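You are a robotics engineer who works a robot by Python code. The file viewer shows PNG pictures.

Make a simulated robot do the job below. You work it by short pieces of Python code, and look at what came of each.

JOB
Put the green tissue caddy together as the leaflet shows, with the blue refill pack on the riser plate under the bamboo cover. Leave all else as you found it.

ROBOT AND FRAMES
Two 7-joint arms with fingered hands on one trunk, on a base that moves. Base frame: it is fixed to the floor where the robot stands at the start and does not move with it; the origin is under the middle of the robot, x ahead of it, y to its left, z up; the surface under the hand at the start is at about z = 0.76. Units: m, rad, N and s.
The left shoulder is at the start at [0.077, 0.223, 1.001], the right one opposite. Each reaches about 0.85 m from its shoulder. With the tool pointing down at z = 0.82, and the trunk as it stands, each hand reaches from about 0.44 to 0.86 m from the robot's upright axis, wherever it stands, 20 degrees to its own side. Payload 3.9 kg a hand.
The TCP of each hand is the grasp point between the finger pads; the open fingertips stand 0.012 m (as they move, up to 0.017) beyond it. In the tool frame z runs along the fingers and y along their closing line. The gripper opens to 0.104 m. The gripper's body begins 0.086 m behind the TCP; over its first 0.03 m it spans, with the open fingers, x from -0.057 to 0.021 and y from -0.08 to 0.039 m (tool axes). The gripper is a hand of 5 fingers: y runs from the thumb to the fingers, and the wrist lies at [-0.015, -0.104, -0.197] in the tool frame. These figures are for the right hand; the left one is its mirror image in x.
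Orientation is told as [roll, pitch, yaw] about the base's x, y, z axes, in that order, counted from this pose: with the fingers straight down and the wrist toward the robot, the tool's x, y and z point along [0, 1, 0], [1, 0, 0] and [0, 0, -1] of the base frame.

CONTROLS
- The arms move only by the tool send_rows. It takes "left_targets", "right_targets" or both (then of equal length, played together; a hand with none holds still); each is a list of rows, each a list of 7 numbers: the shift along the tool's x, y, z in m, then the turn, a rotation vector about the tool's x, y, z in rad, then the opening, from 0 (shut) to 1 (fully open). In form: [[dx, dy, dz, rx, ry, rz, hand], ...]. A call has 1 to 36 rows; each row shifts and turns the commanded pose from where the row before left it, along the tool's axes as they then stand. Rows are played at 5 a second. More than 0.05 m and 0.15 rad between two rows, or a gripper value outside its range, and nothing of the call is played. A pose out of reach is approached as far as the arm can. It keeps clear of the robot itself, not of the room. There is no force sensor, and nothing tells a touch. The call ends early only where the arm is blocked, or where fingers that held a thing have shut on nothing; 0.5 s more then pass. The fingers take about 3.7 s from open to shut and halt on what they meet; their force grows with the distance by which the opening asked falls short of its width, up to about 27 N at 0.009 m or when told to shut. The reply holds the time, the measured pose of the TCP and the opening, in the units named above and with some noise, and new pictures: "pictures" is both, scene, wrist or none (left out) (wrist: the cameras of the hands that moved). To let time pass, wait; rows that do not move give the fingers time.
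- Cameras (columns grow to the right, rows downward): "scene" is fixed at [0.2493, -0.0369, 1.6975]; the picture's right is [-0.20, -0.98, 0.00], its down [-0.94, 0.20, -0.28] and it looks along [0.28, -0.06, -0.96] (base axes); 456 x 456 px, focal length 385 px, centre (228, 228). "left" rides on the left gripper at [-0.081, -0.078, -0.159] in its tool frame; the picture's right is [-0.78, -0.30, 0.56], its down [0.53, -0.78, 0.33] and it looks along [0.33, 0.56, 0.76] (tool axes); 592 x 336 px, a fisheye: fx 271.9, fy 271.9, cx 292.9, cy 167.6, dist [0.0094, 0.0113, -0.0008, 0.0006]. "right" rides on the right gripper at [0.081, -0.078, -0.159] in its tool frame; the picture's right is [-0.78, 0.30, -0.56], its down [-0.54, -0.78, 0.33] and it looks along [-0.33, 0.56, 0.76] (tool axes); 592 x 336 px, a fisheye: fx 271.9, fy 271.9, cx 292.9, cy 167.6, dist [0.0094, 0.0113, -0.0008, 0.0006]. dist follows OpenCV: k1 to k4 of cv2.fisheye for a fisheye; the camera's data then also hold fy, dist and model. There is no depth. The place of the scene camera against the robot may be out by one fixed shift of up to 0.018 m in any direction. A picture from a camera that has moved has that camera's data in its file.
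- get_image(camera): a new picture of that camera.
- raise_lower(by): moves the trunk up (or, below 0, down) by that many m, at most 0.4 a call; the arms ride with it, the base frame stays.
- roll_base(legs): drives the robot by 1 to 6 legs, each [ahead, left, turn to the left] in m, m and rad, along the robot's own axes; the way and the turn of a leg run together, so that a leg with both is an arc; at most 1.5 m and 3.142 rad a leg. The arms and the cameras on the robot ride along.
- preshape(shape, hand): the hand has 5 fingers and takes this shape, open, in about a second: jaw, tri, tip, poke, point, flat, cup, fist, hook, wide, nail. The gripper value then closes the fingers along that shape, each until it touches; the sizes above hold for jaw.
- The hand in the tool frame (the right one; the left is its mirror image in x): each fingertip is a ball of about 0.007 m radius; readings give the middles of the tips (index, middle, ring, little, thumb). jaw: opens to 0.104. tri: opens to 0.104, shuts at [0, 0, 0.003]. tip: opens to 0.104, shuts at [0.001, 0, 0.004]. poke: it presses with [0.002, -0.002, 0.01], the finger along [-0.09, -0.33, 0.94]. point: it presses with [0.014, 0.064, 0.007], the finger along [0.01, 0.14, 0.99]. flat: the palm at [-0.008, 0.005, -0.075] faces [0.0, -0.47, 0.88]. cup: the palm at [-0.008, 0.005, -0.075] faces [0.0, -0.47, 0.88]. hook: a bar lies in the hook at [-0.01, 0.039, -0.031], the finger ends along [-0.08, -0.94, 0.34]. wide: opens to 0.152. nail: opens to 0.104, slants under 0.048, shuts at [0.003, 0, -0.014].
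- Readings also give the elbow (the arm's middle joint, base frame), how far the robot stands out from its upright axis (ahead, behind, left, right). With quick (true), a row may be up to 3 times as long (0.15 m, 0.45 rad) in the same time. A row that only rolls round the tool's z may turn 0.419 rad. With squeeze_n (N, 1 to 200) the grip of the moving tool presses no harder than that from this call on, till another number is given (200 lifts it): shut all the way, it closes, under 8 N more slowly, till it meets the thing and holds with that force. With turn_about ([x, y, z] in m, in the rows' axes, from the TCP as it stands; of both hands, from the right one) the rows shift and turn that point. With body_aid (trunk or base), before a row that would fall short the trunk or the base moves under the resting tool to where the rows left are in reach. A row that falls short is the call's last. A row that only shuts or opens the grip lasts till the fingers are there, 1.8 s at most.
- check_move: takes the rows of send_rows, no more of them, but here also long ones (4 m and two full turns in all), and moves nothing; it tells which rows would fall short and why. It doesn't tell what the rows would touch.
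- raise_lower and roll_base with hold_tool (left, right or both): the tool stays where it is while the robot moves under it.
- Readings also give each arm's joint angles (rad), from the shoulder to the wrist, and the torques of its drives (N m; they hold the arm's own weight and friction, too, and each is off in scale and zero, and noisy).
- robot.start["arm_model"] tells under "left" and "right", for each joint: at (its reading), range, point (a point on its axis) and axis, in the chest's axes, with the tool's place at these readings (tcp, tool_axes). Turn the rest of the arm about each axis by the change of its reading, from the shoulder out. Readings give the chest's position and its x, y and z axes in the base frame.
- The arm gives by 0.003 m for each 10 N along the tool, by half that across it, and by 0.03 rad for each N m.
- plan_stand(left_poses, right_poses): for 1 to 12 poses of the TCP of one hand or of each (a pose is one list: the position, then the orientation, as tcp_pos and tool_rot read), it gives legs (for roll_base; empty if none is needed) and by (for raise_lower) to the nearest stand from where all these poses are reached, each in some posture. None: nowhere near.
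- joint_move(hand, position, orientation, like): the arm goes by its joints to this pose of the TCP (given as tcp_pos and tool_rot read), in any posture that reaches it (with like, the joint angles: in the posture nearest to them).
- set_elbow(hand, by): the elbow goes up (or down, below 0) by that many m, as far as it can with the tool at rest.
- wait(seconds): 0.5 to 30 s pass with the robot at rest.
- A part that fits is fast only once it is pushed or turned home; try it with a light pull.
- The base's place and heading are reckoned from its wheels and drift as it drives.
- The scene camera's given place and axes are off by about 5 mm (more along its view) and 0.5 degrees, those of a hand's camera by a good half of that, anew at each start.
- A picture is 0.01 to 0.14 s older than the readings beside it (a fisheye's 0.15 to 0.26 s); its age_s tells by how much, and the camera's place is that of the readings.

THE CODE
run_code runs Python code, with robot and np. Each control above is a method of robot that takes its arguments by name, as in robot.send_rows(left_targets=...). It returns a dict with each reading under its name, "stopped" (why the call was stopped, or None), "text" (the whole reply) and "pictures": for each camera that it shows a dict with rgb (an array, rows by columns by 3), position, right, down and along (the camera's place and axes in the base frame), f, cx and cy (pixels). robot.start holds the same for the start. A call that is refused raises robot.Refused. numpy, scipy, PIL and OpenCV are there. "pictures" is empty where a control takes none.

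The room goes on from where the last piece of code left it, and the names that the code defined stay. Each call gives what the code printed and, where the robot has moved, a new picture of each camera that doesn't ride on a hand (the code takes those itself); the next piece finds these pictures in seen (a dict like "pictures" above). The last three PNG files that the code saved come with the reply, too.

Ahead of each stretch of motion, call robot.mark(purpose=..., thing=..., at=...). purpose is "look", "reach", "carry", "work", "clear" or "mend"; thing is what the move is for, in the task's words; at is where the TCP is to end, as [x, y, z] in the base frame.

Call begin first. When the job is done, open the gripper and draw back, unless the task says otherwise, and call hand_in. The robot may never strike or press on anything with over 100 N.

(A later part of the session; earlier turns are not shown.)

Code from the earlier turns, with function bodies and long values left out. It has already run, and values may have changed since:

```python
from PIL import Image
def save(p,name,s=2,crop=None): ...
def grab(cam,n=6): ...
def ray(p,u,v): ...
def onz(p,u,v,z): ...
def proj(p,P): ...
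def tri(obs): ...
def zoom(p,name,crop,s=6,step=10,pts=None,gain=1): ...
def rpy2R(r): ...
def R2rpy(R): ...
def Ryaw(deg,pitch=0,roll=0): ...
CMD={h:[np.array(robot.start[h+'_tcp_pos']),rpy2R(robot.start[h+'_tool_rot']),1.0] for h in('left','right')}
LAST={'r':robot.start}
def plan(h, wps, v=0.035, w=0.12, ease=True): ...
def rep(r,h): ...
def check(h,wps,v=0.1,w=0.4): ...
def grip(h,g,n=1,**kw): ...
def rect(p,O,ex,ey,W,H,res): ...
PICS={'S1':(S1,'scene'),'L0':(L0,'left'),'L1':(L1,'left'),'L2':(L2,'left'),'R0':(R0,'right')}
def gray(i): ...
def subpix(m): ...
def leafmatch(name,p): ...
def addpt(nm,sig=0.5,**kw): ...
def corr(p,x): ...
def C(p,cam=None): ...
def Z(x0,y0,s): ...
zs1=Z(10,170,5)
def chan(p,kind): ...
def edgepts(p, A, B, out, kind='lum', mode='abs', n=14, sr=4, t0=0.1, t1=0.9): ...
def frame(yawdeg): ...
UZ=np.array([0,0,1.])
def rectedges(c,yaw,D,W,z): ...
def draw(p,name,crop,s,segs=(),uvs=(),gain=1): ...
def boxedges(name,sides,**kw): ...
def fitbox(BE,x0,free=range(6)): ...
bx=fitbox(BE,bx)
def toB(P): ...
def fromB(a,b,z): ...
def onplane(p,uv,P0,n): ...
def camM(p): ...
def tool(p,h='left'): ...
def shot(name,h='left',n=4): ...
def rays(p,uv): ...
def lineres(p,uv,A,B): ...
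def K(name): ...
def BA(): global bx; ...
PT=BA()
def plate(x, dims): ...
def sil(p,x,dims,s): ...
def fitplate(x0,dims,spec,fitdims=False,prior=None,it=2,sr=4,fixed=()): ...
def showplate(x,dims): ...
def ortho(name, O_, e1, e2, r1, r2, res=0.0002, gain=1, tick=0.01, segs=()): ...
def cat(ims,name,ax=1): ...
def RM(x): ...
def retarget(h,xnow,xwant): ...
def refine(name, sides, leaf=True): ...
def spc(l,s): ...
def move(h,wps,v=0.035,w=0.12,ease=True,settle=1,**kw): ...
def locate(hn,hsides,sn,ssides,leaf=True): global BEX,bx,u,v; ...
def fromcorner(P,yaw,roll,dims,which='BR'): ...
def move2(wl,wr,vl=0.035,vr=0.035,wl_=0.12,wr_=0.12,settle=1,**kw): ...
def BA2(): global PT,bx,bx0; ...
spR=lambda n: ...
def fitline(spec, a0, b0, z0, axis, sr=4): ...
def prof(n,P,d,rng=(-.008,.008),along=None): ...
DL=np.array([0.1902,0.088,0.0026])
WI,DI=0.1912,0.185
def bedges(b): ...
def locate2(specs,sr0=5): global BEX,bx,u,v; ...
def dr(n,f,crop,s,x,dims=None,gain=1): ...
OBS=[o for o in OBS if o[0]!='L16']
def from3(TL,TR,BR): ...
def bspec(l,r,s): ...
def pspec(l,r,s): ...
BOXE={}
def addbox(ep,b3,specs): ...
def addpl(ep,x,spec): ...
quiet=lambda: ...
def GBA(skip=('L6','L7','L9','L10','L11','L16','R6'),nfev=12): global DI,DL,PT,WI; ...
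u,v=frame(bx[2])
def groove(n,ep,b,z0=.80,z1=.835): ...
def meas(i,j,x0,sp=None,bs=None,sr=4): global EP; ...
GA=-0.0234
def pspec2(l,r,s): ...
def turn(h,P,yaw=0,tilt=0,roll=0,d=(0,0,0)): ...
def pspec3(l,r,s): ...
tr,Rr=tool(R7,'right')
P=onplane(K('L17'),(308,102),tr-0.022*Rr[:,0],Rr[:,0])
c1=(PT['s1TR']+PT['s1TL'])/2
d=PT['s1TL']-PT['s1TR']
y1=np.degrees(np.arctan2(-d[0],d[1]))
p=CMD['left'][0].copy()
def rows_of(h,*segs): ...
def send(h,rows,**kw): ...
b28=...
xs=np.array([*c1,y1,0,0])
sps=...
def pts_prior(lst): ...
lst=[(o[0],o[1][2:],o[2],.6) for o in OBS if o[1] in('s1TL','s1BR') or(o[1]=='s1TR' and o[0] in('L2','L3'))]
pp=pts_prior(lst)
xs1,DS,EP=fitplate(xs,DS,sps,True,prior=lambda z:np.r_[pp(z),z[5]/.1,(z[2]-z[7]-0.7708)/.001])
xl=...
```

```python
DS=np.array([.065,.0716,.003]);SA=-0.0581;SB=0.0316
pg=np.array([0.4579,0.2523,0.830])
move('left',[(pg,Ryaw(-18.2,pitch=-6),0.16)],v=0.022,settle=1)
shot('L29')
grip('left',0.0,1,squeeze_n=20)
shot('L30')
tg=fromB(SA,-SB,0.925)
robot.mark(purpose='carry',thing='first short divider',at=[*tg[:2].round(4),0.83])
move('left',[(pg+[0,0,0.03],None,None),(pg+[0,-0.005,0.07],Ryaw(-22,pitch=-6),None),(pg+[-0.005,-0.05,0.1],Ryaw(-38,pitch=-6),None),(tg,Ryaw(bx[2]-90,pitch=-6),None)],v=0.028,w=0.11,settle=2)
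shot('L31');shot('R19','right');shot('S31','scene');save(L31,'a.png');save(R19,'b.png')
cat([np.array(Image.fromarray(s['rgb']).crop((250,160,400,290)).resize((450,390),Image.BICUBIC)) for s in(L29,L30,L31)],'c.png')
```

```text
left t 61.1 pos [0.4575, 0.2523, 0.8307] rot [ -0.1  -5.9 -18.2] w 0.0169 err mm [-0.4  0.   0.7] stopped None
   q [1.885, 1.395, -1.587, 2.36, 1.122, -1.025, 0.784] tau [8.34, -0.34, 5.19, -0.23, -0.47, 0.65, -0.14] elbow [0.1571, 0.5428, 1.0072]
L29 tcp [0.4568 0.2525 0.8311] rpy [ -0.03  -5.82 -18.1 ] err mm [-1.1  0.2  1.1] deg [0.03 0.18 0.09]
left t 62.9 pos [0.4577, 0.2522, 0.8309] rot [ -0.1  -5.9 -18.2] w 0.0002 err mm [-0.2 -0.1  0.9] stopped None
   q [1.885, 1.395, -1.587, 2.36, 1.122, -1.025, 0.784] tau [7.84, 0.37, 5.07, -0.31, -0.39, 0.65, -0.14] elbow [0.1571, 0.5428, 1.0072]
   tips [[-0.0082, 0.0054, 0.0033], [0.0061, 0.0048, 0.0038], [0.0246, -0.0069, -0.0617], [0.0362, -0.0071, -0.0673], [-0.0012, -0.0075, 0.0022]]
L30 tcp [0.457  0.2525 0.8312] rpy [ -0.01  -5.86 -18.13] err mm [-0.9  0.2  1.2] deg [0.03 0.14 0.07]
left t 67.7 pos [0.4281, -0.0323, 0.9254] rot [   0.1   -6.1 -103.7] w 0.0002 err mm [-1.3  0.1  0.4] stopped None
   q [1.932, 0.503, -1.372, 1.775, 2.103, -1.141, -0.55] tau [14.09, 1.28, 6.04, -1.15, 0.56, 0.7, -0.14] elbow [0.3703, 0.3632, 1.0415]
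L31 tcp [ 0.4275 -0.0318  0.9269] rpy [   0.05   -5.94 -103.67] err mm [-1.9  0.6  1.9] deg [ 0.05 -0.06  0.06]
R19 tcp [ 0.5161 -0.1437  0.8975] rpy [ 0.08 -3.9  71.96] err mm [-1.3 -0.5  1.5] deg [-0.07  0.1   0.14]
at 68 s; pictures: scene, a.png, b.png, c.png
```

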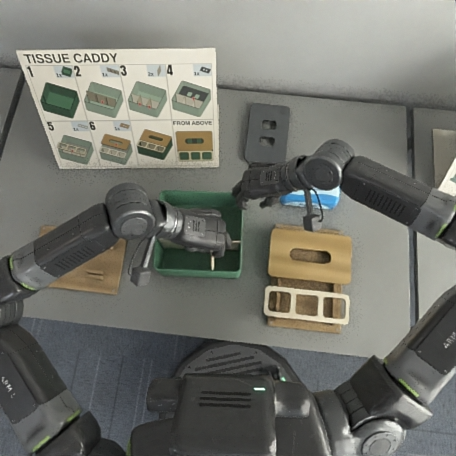

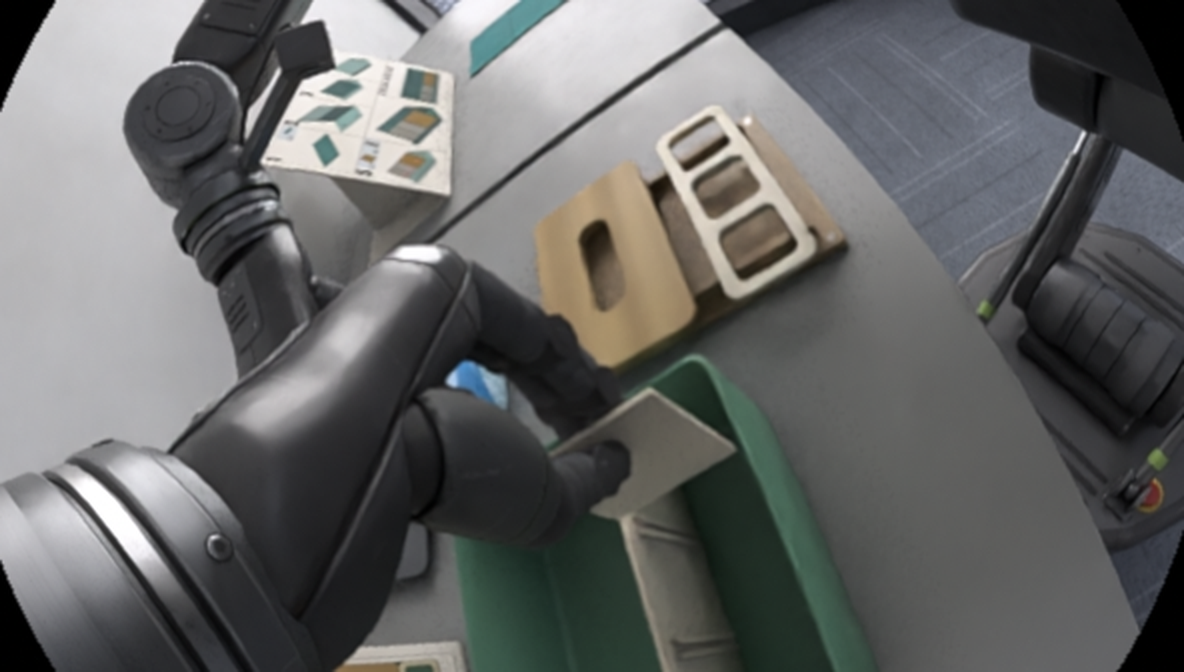

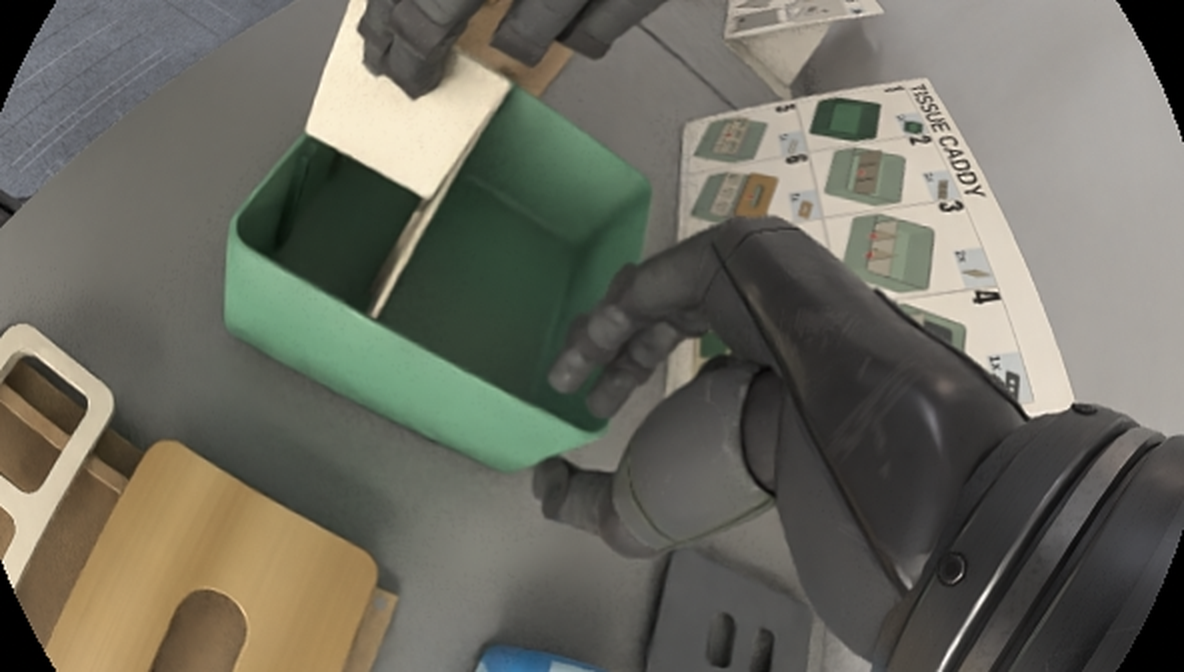

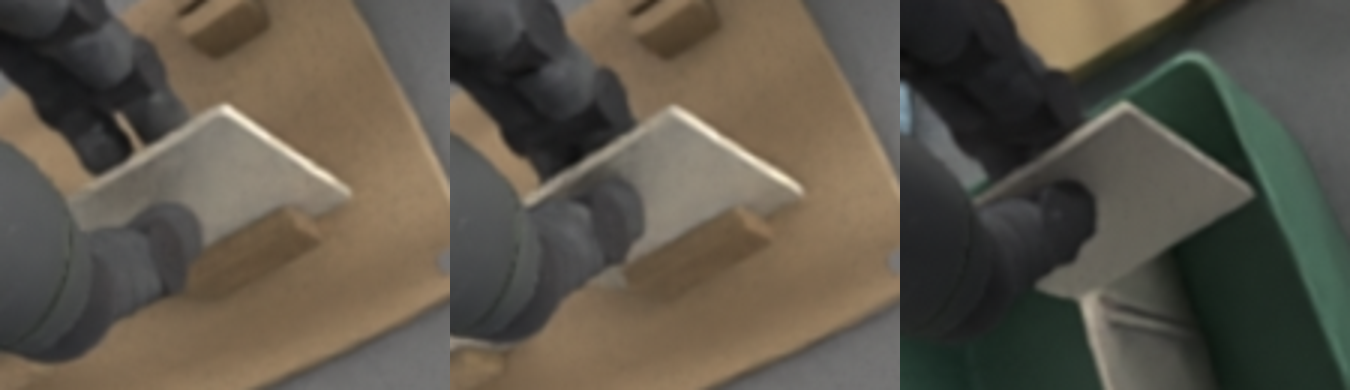

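```python
OBS.append(('L31','none',np.zeros(2),1))
def bS(l,r,s): return {l:[('inear',.45,.8),('right',.8,.92),('far',.4,.7)],r:[('iright',.12,.55),('iright',.68,.9),('inear',.08,.28),('left',.5,.92)],s:[('far',.1,.8),('left',.8,.93),('right',.35,.9),('inear',.4,.9)]}
def pS(l,r,s): return [(l,'top',.05,.25,'red','fall'),(l,'R',.1,.85,'red','fall'),(l,'bot',.08,.45,'red','fall'),(l,'L',.7,.85,'red','fall'),(r,'R',.3,.85,'red','fall'),(r,'bot',.1,.85,'red','fall'),(r,'top',.75,.92,'blue','fall'),(r,'L',.1,.5,'red','fall'),(s,'topm',.05,.25,'red','ridge'),(s,'Rm',.2,.8,'red','ridge')]
locate2(bS('L31','R19','S31'),sr0=4)
xs=np.array([*fromB(SA,-SB,0.938),bx[2]-90,0,0])
x31,_,EP=fitplate(xs,DS,pS('L31','R19','S31'),it=3,sr=5);showplate(x31,DS)
x,d,_=fitplate(x31,DS,pS('L31','R19','S31'),True);showplate(x,d)
dr('L31','a.png',(220,160,440,336),6,x31,DS,1.4);dr('R19','b.png',(110,0,290,170),6,x31,DS)
cat([ortho('L31',fromB(GA-0.0065,0,0),-v,UZ,(-.06,.06),(.77,.865),.00015,1.5)],'c.png')
```

```text
R19 45
box [  0.493   -0.0162 -13.7433] [('L31', [-0.4, 0.7, 0.6, -0.9, -0.2, 0.2]), ('R19', [-0.1, 0.0, -0.0, 0.9, 1.1, -1.2])] [('L31', 'inear', 10, -0.07), ('L31', 'far', 9, -0.1), ('R19', 'iright', 10, -0.2), ('R19', 'iright', 10, 0.15), ('R19', 'inear', 10, 0.02), ('R19', 'left', 10, 0.0), ('S31', 'far', 10, -0.1), ('S31', 'left', 7, -0.58), ('S31', 'right', 10, -0.45), ('S31', 'inear', 10, 0.01)]
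pose [  0.4296  -0.0332   0.9343 -99.2833   0.7951   1.8532] dims [0.065  0.0716 0.003 ] sd [0.0003 0.0002 0.0002 0.3948 0.2451 0.4779 0.     0.     0.    ]
[('L31', 'top', 10, -0.09), ('L31', 'R', 10, -0.14), ('L31', 'bot', 10, -1.03), ('L31', 'L', 10, -0.3), ('R19', 'bot', 10, 0.54), ('R19', 'top', 10, -0.73), ('R19', 'L', 10, -0.13), ('S31', 'topm', 10, 1.42), ('S31', 'Rm', 10, -0.91)]
TR [-0.09   -0.0342  0.9333] TL [-0.0252 -0.0291  0.9354] BR [-0.0878 -0.033   0.8617] BL [-0.023  -0.028   0.8638]
pose [  0.4291  -0.0334   0.9358 -98.558    1.5995   1.5813] dims [0.0665 0.0769 0.    ] sd [0.0004 0.0002 0.0003 0.5351 0.2649 0.5326 0.0004 0.001  0.0008]
[('L31', 'top', 10, -0.26), ('L31', 'R', 8, 0.37), ('L31', 'bot', 10, -0.18), ('L31', 'L', 10, -0.03), ('R19', 'R', 3, 1.83), ('R19', 'bot', 10, -0.23), ('R19', 'top', 10, -0.19), ('R19', 'L', 10, -0.0), ('S31', 'topm', 10, 1.18), ('S31', 'Rm', 10, -0.86)]
TR [-0.0912 -0.0349  0.9349] TL [-0.0249 -0.0289  0.9368] BR [-0.0892 -0.0325  0.8581] BL [-0.023  -0.0266  0.8599]
at 68 s; pictures: a.png, b.png, c.png
```

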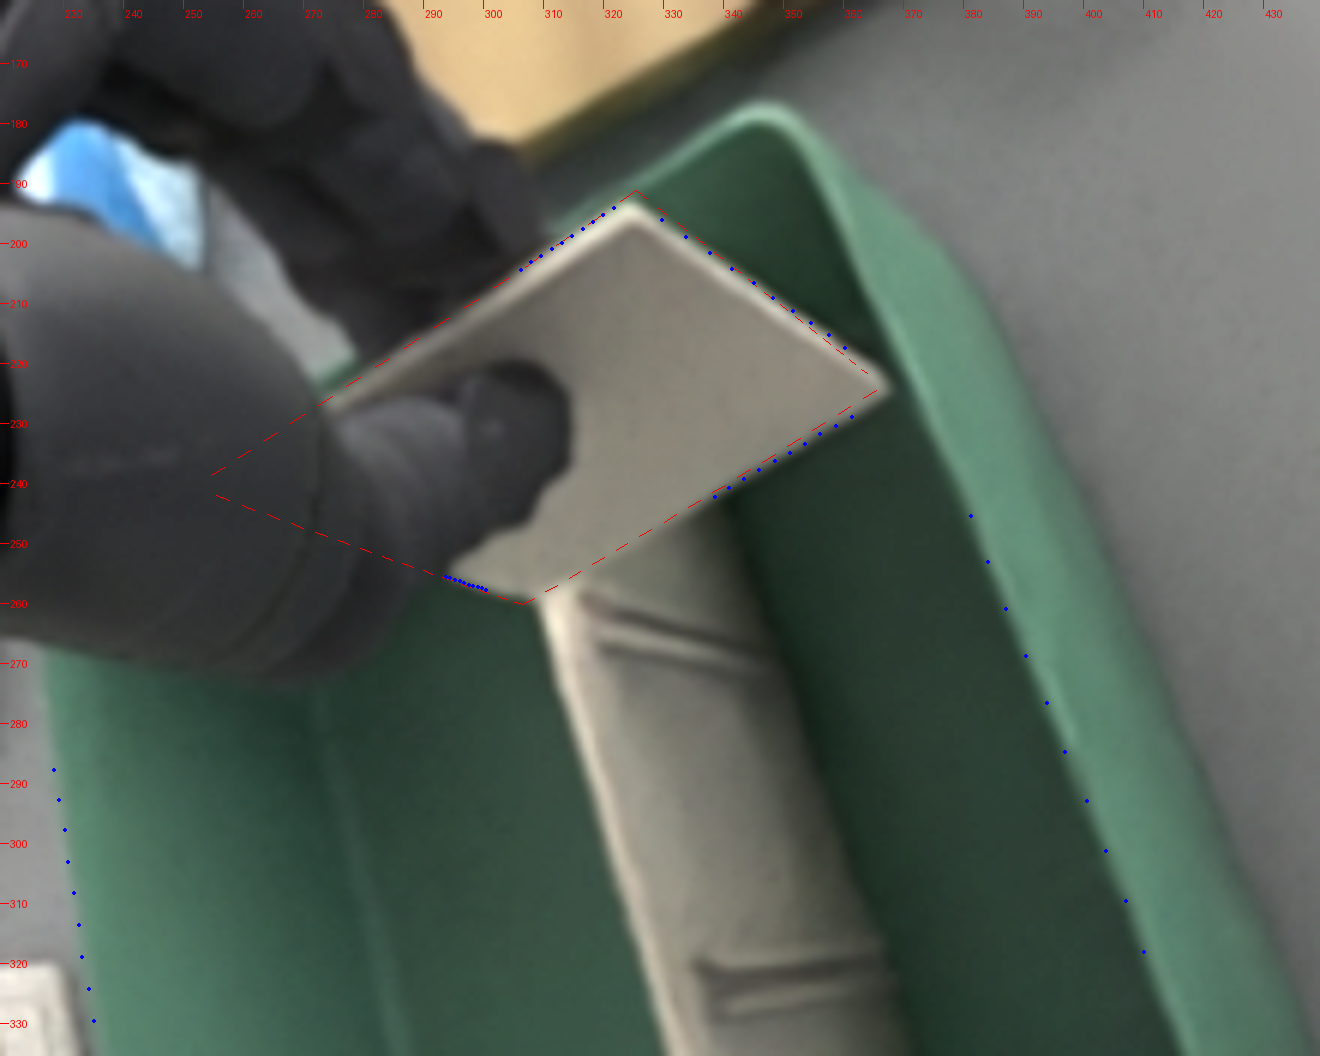

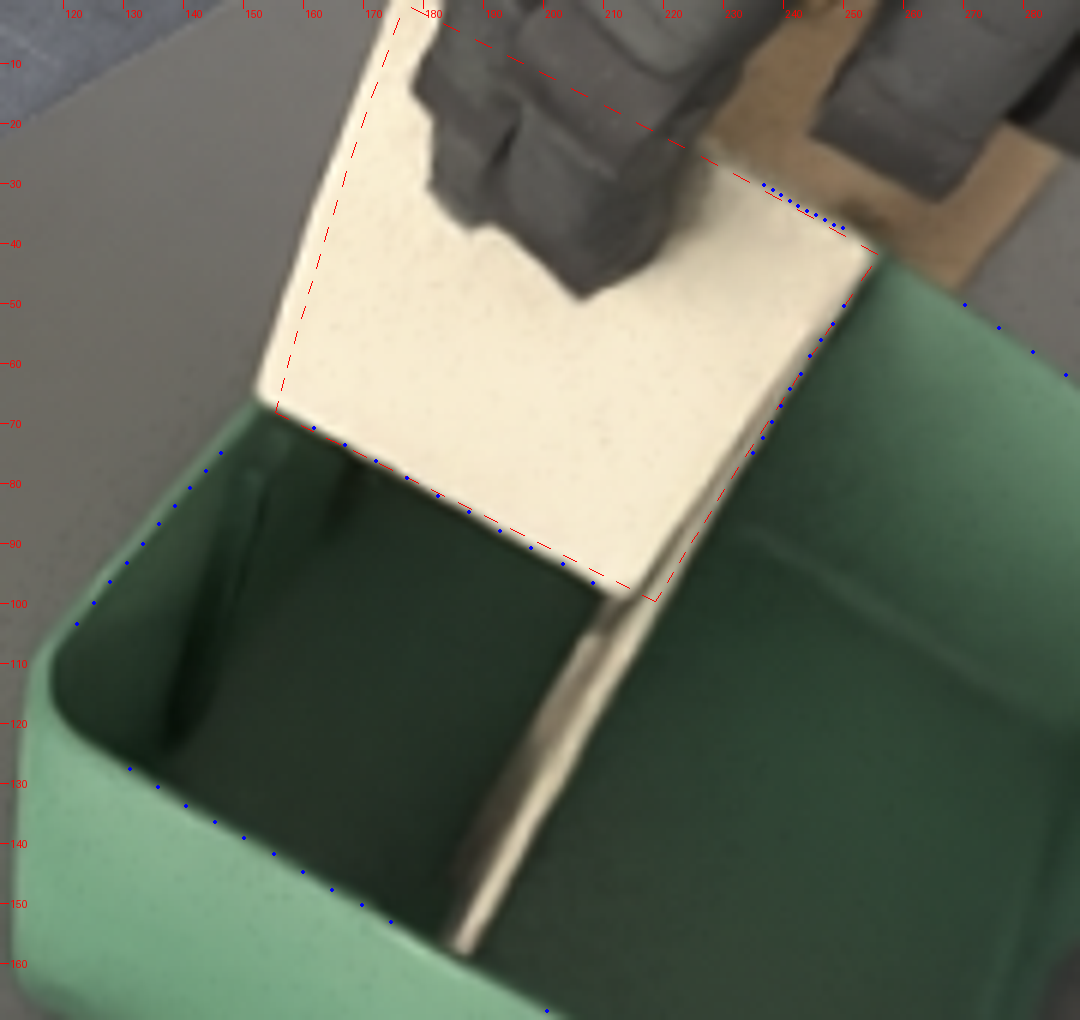

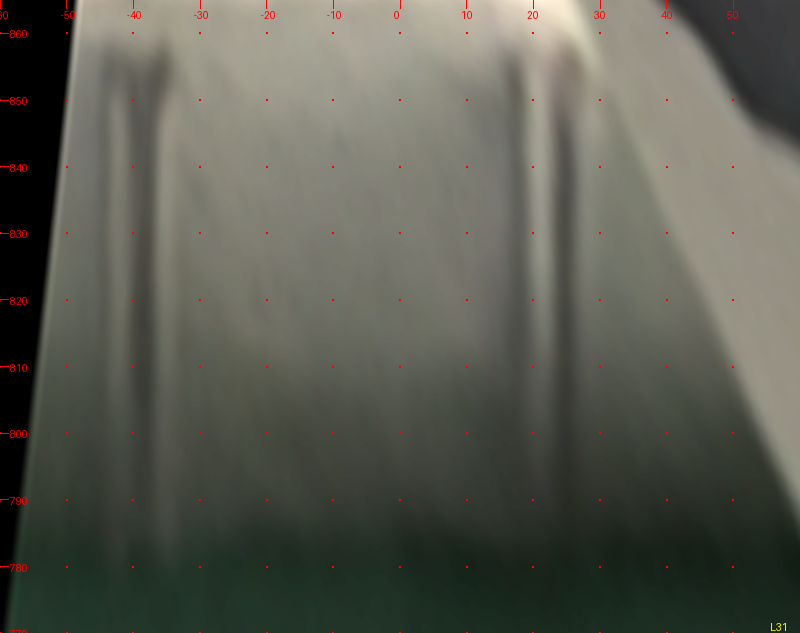

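```python
zoom(L31,'a.png',(255,40,435,195),6)
cat([np.array(Image.fromarray(s['rgb']).crop(c).resize((400,400),Image.BICUBIC)) for s,c in((L5,(552,256,592,296)),(L15,(523,296,563,336)),(S28,(255,300,295,340)))],'b.png')
zoom(S31,'c.png',(190,225,245,285),14)
```

```text
at 68 s; pictures: a.png, b.png, c.png
```

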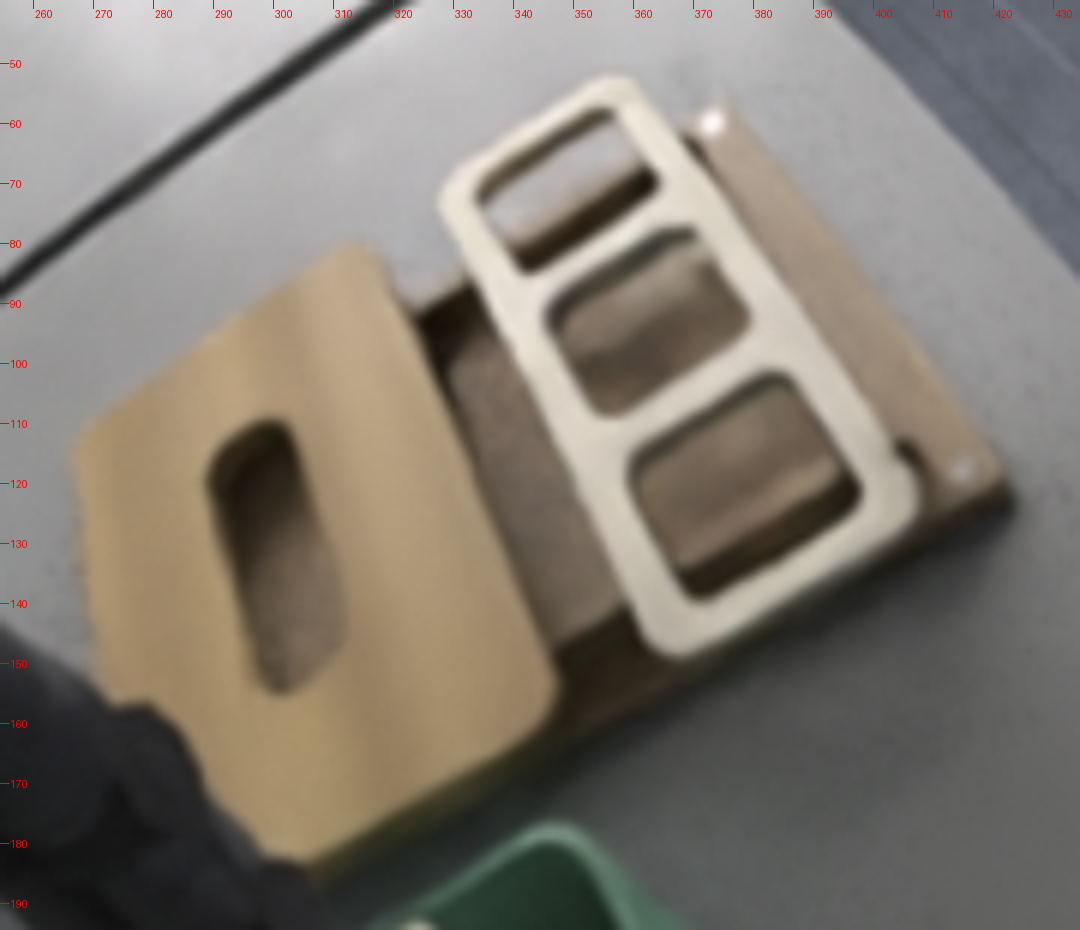

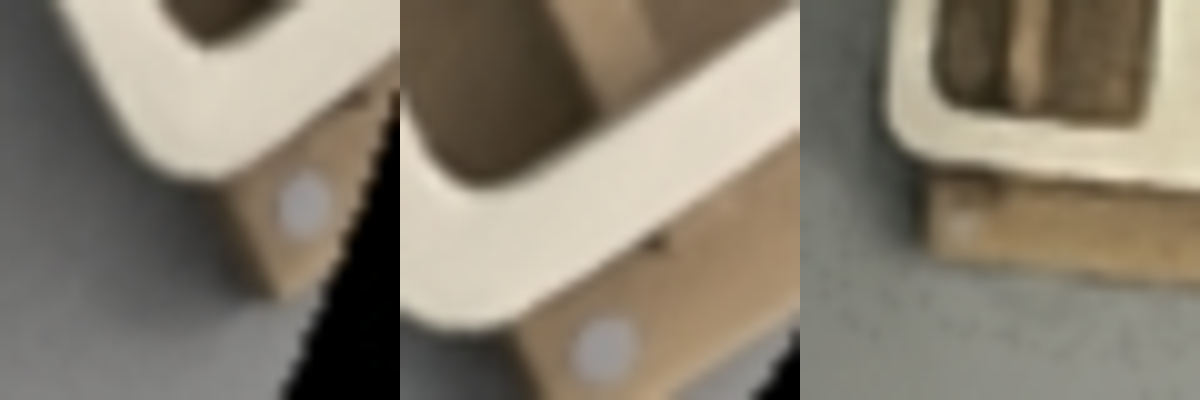

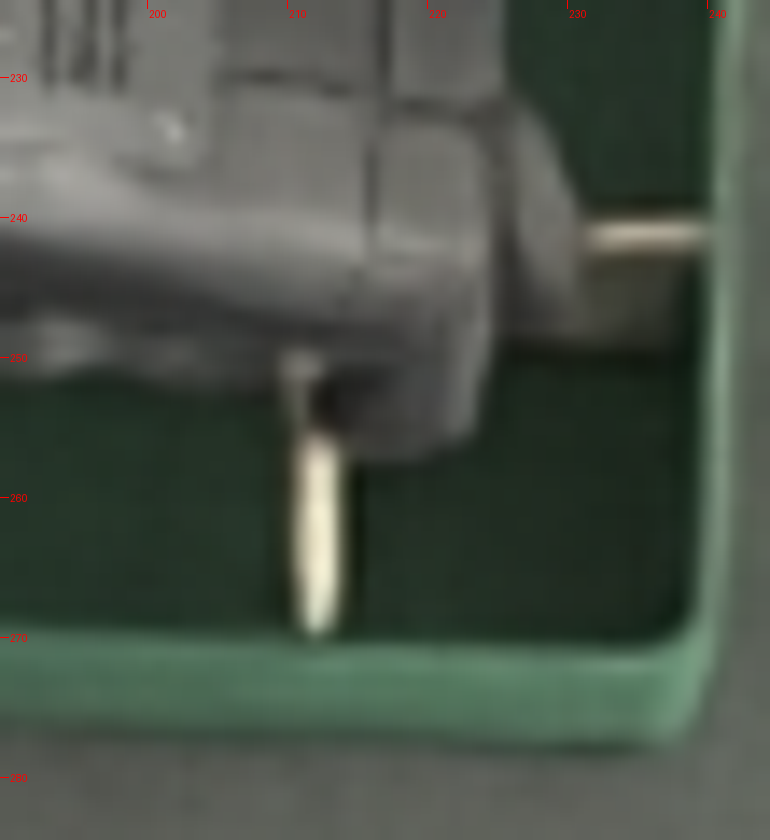

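```python
za=Z(255,40,6);z28=Z(210,190,6)
addpt('scrNL',sig=.35,L31=za(961,469),L5=Z(552,256,10)(304,205),L15=Z(523,296,10)(204,348));addpt('scrNL',sig=.6,S1=Z(255,300,10)(160,222))
addpt('scrNR',sig=.5,L31=za(711,122),S1=Z(230,90,4)(433,958))
addpt('rackNR',sig=.35,L28=z28(1233,378));addpt('rackNL',sig=.4,L28=z28(301,789),S1=zs1(102,557));addpt('rackFR',L28=(363.6,153.2))
addpt('scrFL',R1=(191.7,164.7));addpt('scrFR',R1=(218.3,295.2))
E=bedges(bx)
ex_=[('L31','iright',edgepts(K('L31'),*E['iright'],kind='lum',mode='rise',t0=.8,t1=.93,sr=9,n=8))]
ex_+=[e for e in BEX if e[0] in('L31','R19') and len(e[2])]
print(ex_[0][2])
BOXE[28][1]+=ex_;BOXE[28][0]=bx[:3].copy()
keep={'S1','L0','L1','L2','L3','L5','L8','L12','L15','L17','L28','L31','R0','R1','R2','R5','R7','R18','R19'}
skip=tuple(n for n in PICS if n not in keep)
GBA(skip);bx[:3]=BOXE[28][0];u,v=frame(bx[2])
for k in('scrNL','scrNR','rackNR','rackNL','rackFR','scrFL','scrFR'): print(k,PT[k].round(4),[(o[0],(proj(K(o[0]),PT[k])-o[2]).round(1).tolist()) for o in OBS if o[1]==k])
cat([ortho(n,fromB(GA-0.0065,0,0),-v,UZ,(-.06,.06),(.77,.865),.0002,1.4) for n in('L28','L31')],'c.png')
draw(K('L31'),'a.png',(220,160,440,336),6,bedges(bx).values(),np.vstack([e[2] for e in ex_ if e[0]=='L31']),1.4)
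```

```text
[[329.5142309  189.62849081]
 [332.19949366 187.92590301]
 [334.79318656 186.04120335]
 [337.45548291 184.22799104]
 [340.18599642 182.48644916]]
rms 0.6388652860694717
scene [-6.8  9.8 -1.8  4.8 -0.5 -4.5] [1.7 1.8 2.2 1.9 1.9 1.5]
left [-1.6 -2.9  1.2  3.2 -5.6 -3.8] [1.  0.7 1.1 1.4 1.6 1.4]
right [ 2.5  1.5  6.3 -5.   4.   3.4] [1.  0.7 1.1 1.5 1.6 1.4]
L0 [ 0.1 -0.2 -0.2  0.2  0.7  1.3]; L1 [ 0.9 -1.2  0.  -0.2 -0.  -0.2]; L12 [-0.2  0.4 -0.4 -1.2 -0.7 -0.6]; L15 [ 0.1  0.1 -1.2 -0.1 -0.5  0.2]; L17 [ 0.2 -0.2  1.2 -1.1 -0.3 -1.1]; L2 [ 0.5  0.1  0.4 -1.6 -0.5 -4.4]; L28 [-0.8  0.6 -0.1 -0.1  0.4 -0.8]; L3 [-0.2  0.6 -0.2  1.5  2.1  1.1]; L31 [-0.4 -0.7  0.8  1.6 -0.5 -0.7]; L5 [-0.3  1.3  0.7  3.8 -3.7 11.2]; L8 [ 0.7 -0.3  0.1  1.   0.5  1.1]; R0 [-0.  -0.3 -0.5  0.9 -0.9  0.3]; R1 [-0.2  0.1 -0.6 -0.9 -0.9 -0.4]; R18 [-0.4  0.1  0.1 -0.8 -0.4 -1. ]; R19 [ 0.4 -0.3  0.4  0.3  1.3 -0.1]; R2 [-0.2  0.5  0.2 -0.5  0.3  0.6]; R5 [-0.1 -0.   0.2  0.  -0.2  0.8]; R7 [1.4 0.1 0.4 0.4 1.4 0.2]; 
bd [0.1893 0.1954 0.8555 0.184  0.1902] [0.0007 0.0007 0.0014 0.0007 0.0006]
dl [0.1879 0.0877 0.0031] [0.0006 0.0006 0.0004]
bias [ 0.1243  0.3267 -0.0064 -0.099   0.0361] [0.2502 0.1561 0.2356 0.2125 0.0996]
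box 0 [  0.5077  -0.0066 -17.5389]
box 12 [  0.5032  -0.0102 -18.2344]
box 17 [  0.4962  -0.0119 -14.4576]
box 28 [  0.4956  -0.0136 -13.7961]
pl r [  0.5468   0.2811   0.8567 -18.0748  -0.2835  -0.1765]
pl 8 [  0.4863   0.0017   0.9413 -17.7276  -0.2972  -0.2707]
pl 12 [  0.4863   0.0045   0.9254 -17.5091   0.9164  -6.1777]
pl 15 [  0.4849   0.0039   0.932  -17.523    2.1793  -6.8894]
pl 17 [  0.4717  -0.0077   0.9606 -12.5714   1.2945   5.6299]
[(('S1', 'right'), 0.44), (('L17', 'far'), 0.48), (('S17', 'far'), -0.32), (('S28', 'right'), 0.47), (('S8', 'R'), -0.47), (('S12', 'L'), 0.47), (('S17', 'top'), 0.44), (('S17', 'bot'), -0.49)]
scrNL [ 0.2681 -0.1356  0.7739] [('L31', [0.0, 0.0]), ('L5', [-0.1, -0.1]), ('L15', [0.2, 0.1]), ('S1', [-0.0, -0.4])]
scrNR [ 0.2195 -0.2848  0.7716] [('L31', [-0.2, 0.1]), ('S1', [-0.1, 0.3])]
rackNR [0.4135 0.217  0.7703] [('S1', [0.3, 0.1]), ('L2', [-0.1, 0.0]), ('L0', [0.2, 0.8]), ('L3', [0.1, -0.4]), ('L28', [-0.3, 0.1])]
rackNL [0.4754 0.409  0.7733] [('L28', [-0.0, 0.0]), ('S1', [0.0, -0.1])]
rackFR [0.5401 0.1752 0.7717] [('L1', [0.0, 0.1]), ('L2', [-0.3, 0.4]), ('L3', [0.4, -0.7]), ('L5', [0.2, -0.0]), ('L28', [-0.3, 0.3])]
scrFL [ 0.49   -0.2078  0.7725] [('S1', [0.8, 0.2]), ('L0', [-0.2, 0.1]), ('R0', [-0.7, -0.6]), ('L1', [-0.3, -0.3]), ('L5', [0.1, 0.4]), ('R1', [0.4, 1.5])]
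scrFR [ 0.4423 -0.3546  0.7716] [('L5', [0.1, -0.1]), ('R0', [0.1, 0.2]), ('R1', [-0.1, -0.3])]
at 68 s; pictures: c.png, a.png
```

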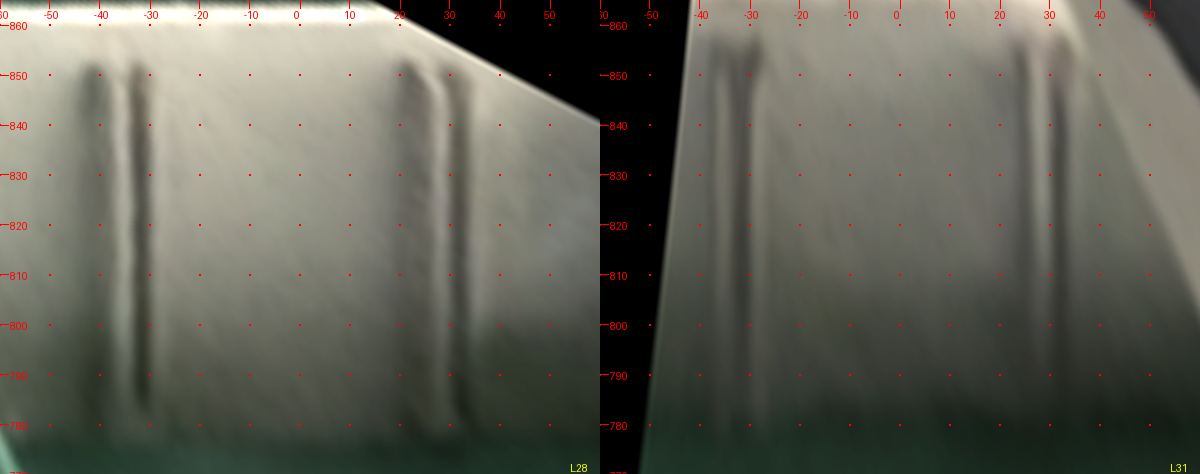

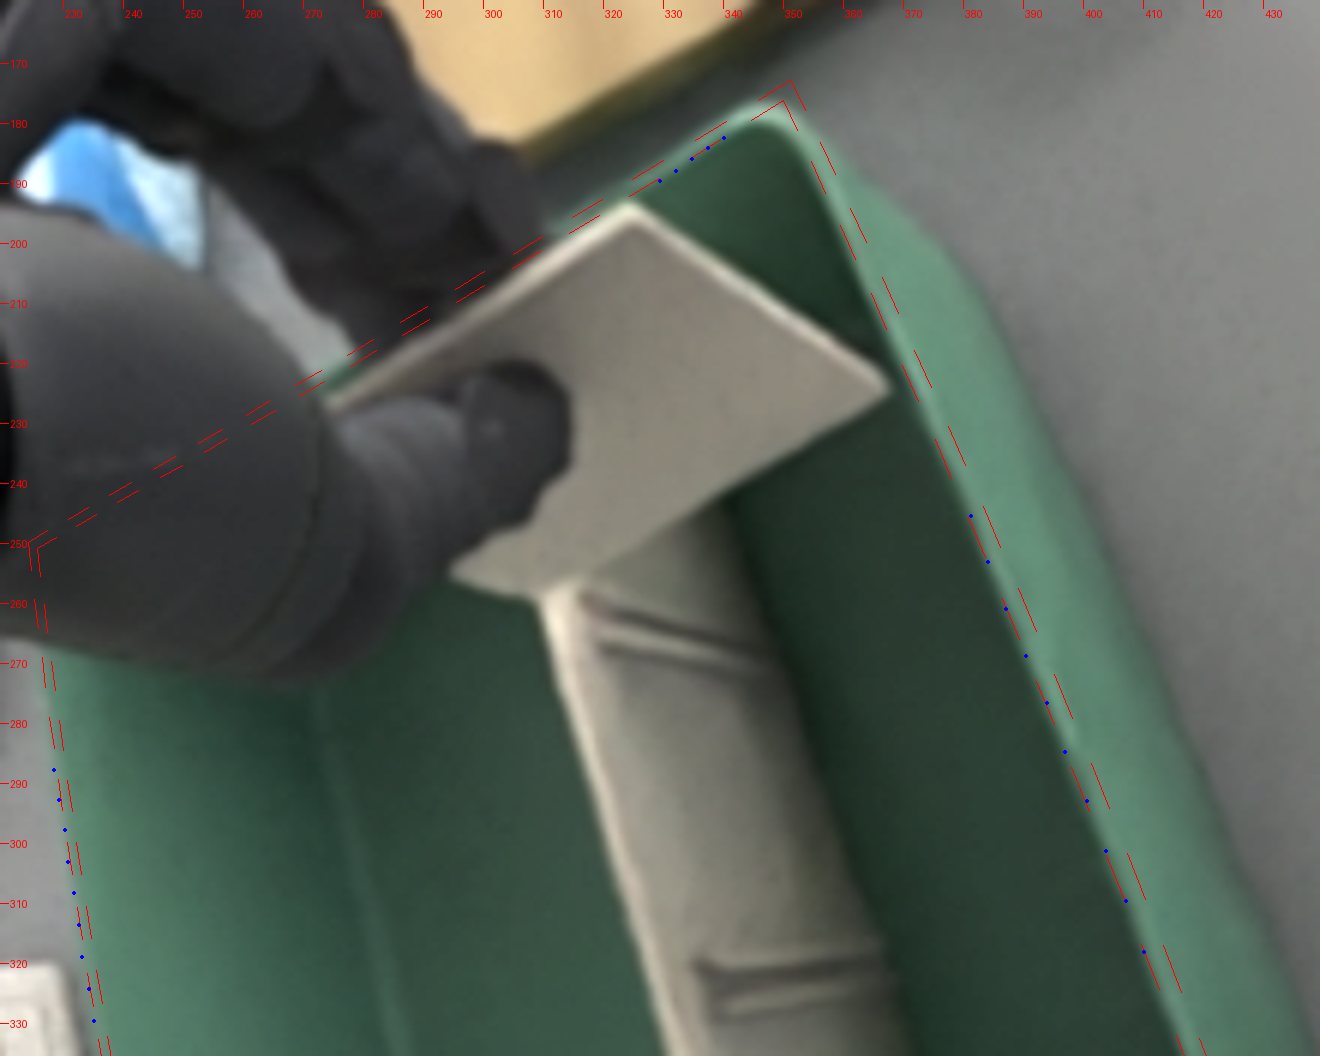

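```python
SB=0.0318;GA=-0.0233;SA=(-DI/2+GA-0.0014)/2;print(SA,-DI/2,GA-0.0014)
def bS(l,r,s): return {l:[('inear',.45,.8),('iright',.82,.92),('far',.4,.7)],r:[('iright',.12,.55),('iright',.68,.9),('inear',.08,.28),('left',.5,.92)],s:[('far',.1,.8),('left',.8,.93),('right',.35,.9),('inear',.4,.9)]}
def pS(l,r,s): return [(l,'top',.05,.25,'red','fall'),(l,'R',.1,.85,'red','fall'),(l,'bot',.08,.45,'red','fall'),(l,'L',.7,.85,'red','fall'),(r,'R',.3,.85,'red','fall'),(r,'bot',.1,.85,'red','fall'),(r,'top',.75,.92,'blue','fall'),(r,'L',.05,.2,'red','fall'),(s,'Rm',.2,.8,'red','ridge')]
X,e=tri([(K('L31'),367.8,223.8),(K('R19'),151.5,66)]);print(toB(X),e)
xs=fromcorner(X,bx[2]-90,0,DS)
x31,_,EP=fitplate(xs,DS,pS('L31','R19','S31'),it=3,sr=5);showplate(x31,DS)
x,d,_=fitplate(x31,DS,pS('L31','R19','S31'),True);showplate(x,d)
dr('L31','a.png',(220,160,440,336),6,x31,DS,1.4);dr('R19','b.png',(110,0,290,170),6,x31,DS)
```

```text
-0.05834775691198685 -0.0919955138239737 -0.0247
[-0.09116145 -0.03709702  0.86400772] [array([ 0.2, -0.2]), array([0.2, 0. ])]
pose [   0.4309   -0.0343    0.9382 -100.5429    0.3631   -0.6038] dims [0.065  0.0716 0.003 ] sd [0.0002 0.0002 0.0001 0.2552 0.1563 0.265  0.     0.     0.    ]
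[('L31', 'top', 10, 0.02), ('L31', 'R', 10, -0.4), ('L31', 'bot', 10, -0.35), ('L31', 'L', 10, -0.1), ('R19', 'R', 10, 0.09), ('R19', 'bot', 10, 0.31), ('R19', 'top', 10, -0.23), ('R19', 'L', 10, -0.71), ('S31', 'Rm', 10, 0.24)]
TR [-0.0904 -0.0374  0.9385] TL [-0.0255 -0.0337  0.9378] BR [-0.0912 -0.037   0.8669] BL [-0.0263 -0.0333  0.8662]
pose [   0.4305   -0.0345    0.9388 -101.5073    0.5201    0.0421] dims [0.066  0.0727 0.0027] sd [0.0002 0.0002 0.0003 0.4258 0.252  0.3031 0.0003 0.0009 0.0007]
[('L31', 'top', 10, -0.0), ('L31', 'R', 10, -0.13), ('L31', 'bot', 10, 0.0), ('L31', 'L', 10, 0.0), ('R19', 'R', 10, -0.12), ('R19', 'bot', 10, -0.0), ('R19', 'top', 10, 0.13), ('R19', 'L', 10, -0.1), ('S31', 'Rm', 10, 0.1)]
TR [-0.0912 -0.0372  0.9387] TL [-0.0252 -0.0346  0.9388] BR [-0.0912 -0.0366  0.866 ] BL [-0.0252 -0.0339  0.8661]
at 68 s; pictures: a.png, b.png
```

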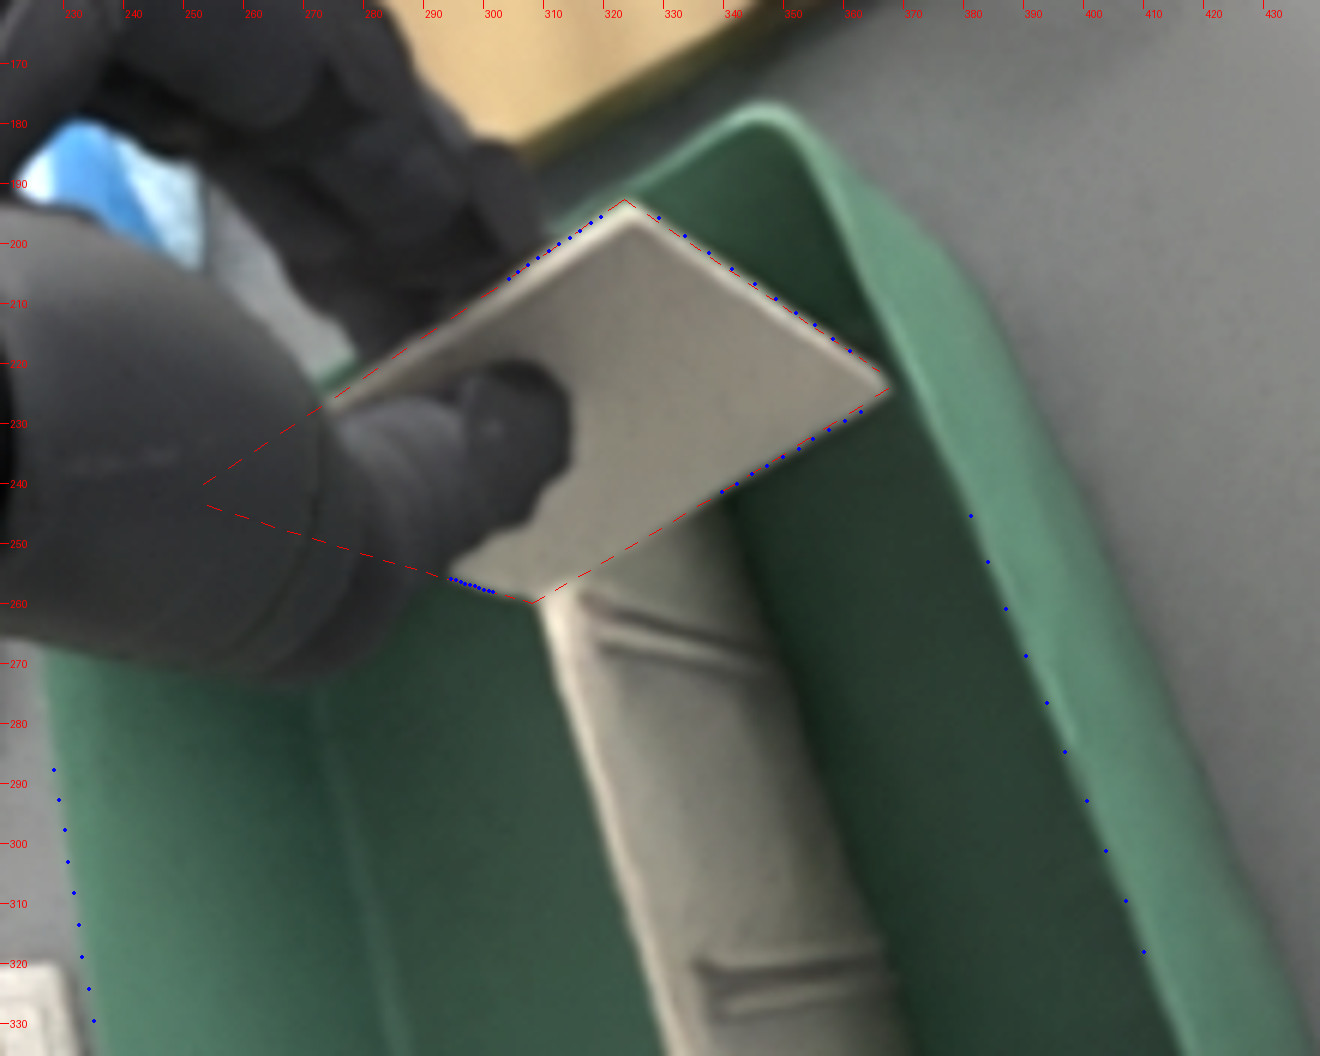

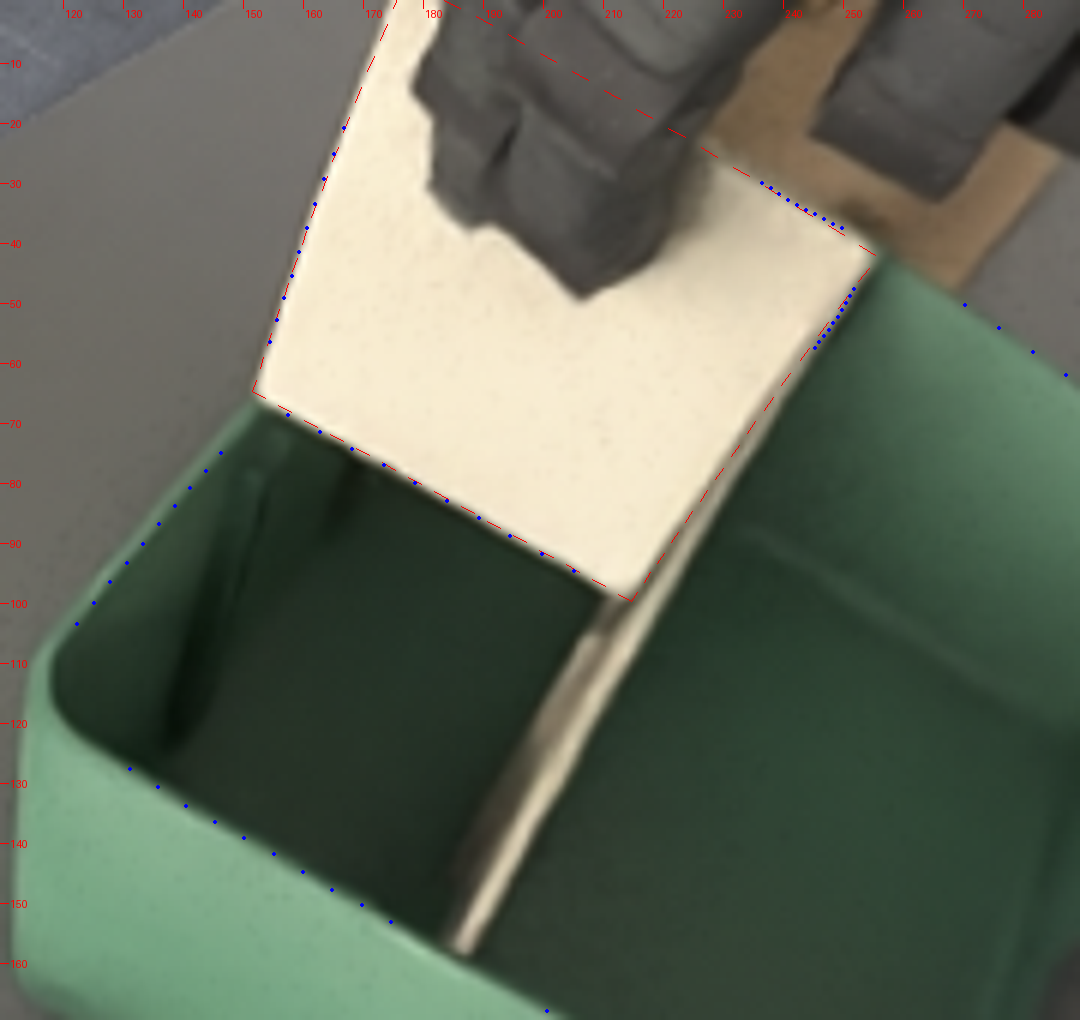

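```python
DS=np.array([.0659,.0726,.0028]);x31=x
xw=np.array([*fromB(SA,-SB,0.8578+DS[1]),bx[2]-90,0,0])
p,R_=retarget('left',x31,xw);print(p-CMD['left'][0],np.degrees(R2rpy(R_)))
move('left',[(p,R_,None)],v=0.003,w=0.02,settle=2)
def measS(i,j,x0,sp=None,bs=None,sr=3):
    global EP
    l,r,s='L%d'%i,'R%d'%j,'S%d'%i
    shot(l);shot(r,'right');shot(s,'scene');OBS.append((l,'none',np.zeros(2),1));locate2((bs or bS)(l,r,s),sr0=4)
    x,_,EP=fitplate(x0,DS,(sp or pS)(l,r,s),it=3,sr=sr);showplate(x,DS)
    dr(l,'a.png',(220,160,440,336),5,x,DS,1.4);dr(r,'b.png',(110,0,290,170),5,x,DS);return x
x32=measS(32,20,xw)
```

```text
[ 0.00089443  0.00394292 -0.00838144] [  -0.02216847   -6.52129343 -106.00345881]
left t 69.7 pos [0.4292, -0.0283, 0.9165] rot [  -0.2   -6.4 -106. ] w 0.0002 err mm [-1.1  0.2 -0.1] stopped None
   q [1.899, 0.506, -1.363, 1.759, 2.115, -1.164, -0.614] tau [14.71, 0.19, 5.99, -0.53, 0.6, 0.79, -0.11] elbow [0.3708, 0.3657, 1.0329]
L32 tcp [ 0.4289 -0.0274  0.9169] rpy [  -0.16   -6.39 -105.98] err mm [-1.5  1.1  0.3] deg [0.17 0.1  0.01]
R20 tcp [ 0.5163 -0.1437  0.8973] rpy [ 0.08 -3.89 71.96] err mm [-1.1 -0.5  1.3] deg [-0.08  0.11  0.15]
R20 44
box [  0.4956  -0.0141 -13.7431] [('L32', [-0.7, 0.0, 0.3, 0.6, -3.5, -0.5]), ('R20', [-0.1, -0.1, -0.1, 0.6, 1.9, -0.8])] [('L32', 'inear', 10, -0.01), ('L32', 'iright', 10, 0.03), ('L32', 'far', 8, -0.03), ('R20', 'iright', 10, -0.19), ('R20', 'iright', 10, 0.11), ('R20', 'inear', 10, 0.01), ('R20', 'left', 10, -0.09), ('S32', 'far', 10, -0.1), ('S32', 'left', 7, -0.58), ('S32', 'right', 10, -0.59), ('S32', 'inear', 10, -0.05)]
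pose [   0.4322   -0.0294    0.9299 -104.2228    0.3402   -0.2148] dims [0.0659 0.0726 0.0028] sd [0.0002 0.0001 0.0001 0.2362 0.1406 0.2544 0.     0.     0.    ]
[('L32', 'top', 10, -0.0), ('L32', 'R', 10, 0.06), ('L32', 'bot', 10, 0.09), ('L32', 'L', 10, 0.01), ('R20', 'R', 10, -0.34), ('R20', 'bot', 10, -0.15), ('R20', 'top', 10, 0.09), ('R20', 'L', 10, 0.33), ('S32', 'Rm', 10, -0.29)]
TR [-0.0908 -0.0296  0.93  ] TL [-0.0249 -0.0302  0.9298] BR [-0.0911 -0.0292  0.8574] BL [-0.0252 -0.0297  0.8572]
at 70 s; pictures: scene, a.png, b.png
```

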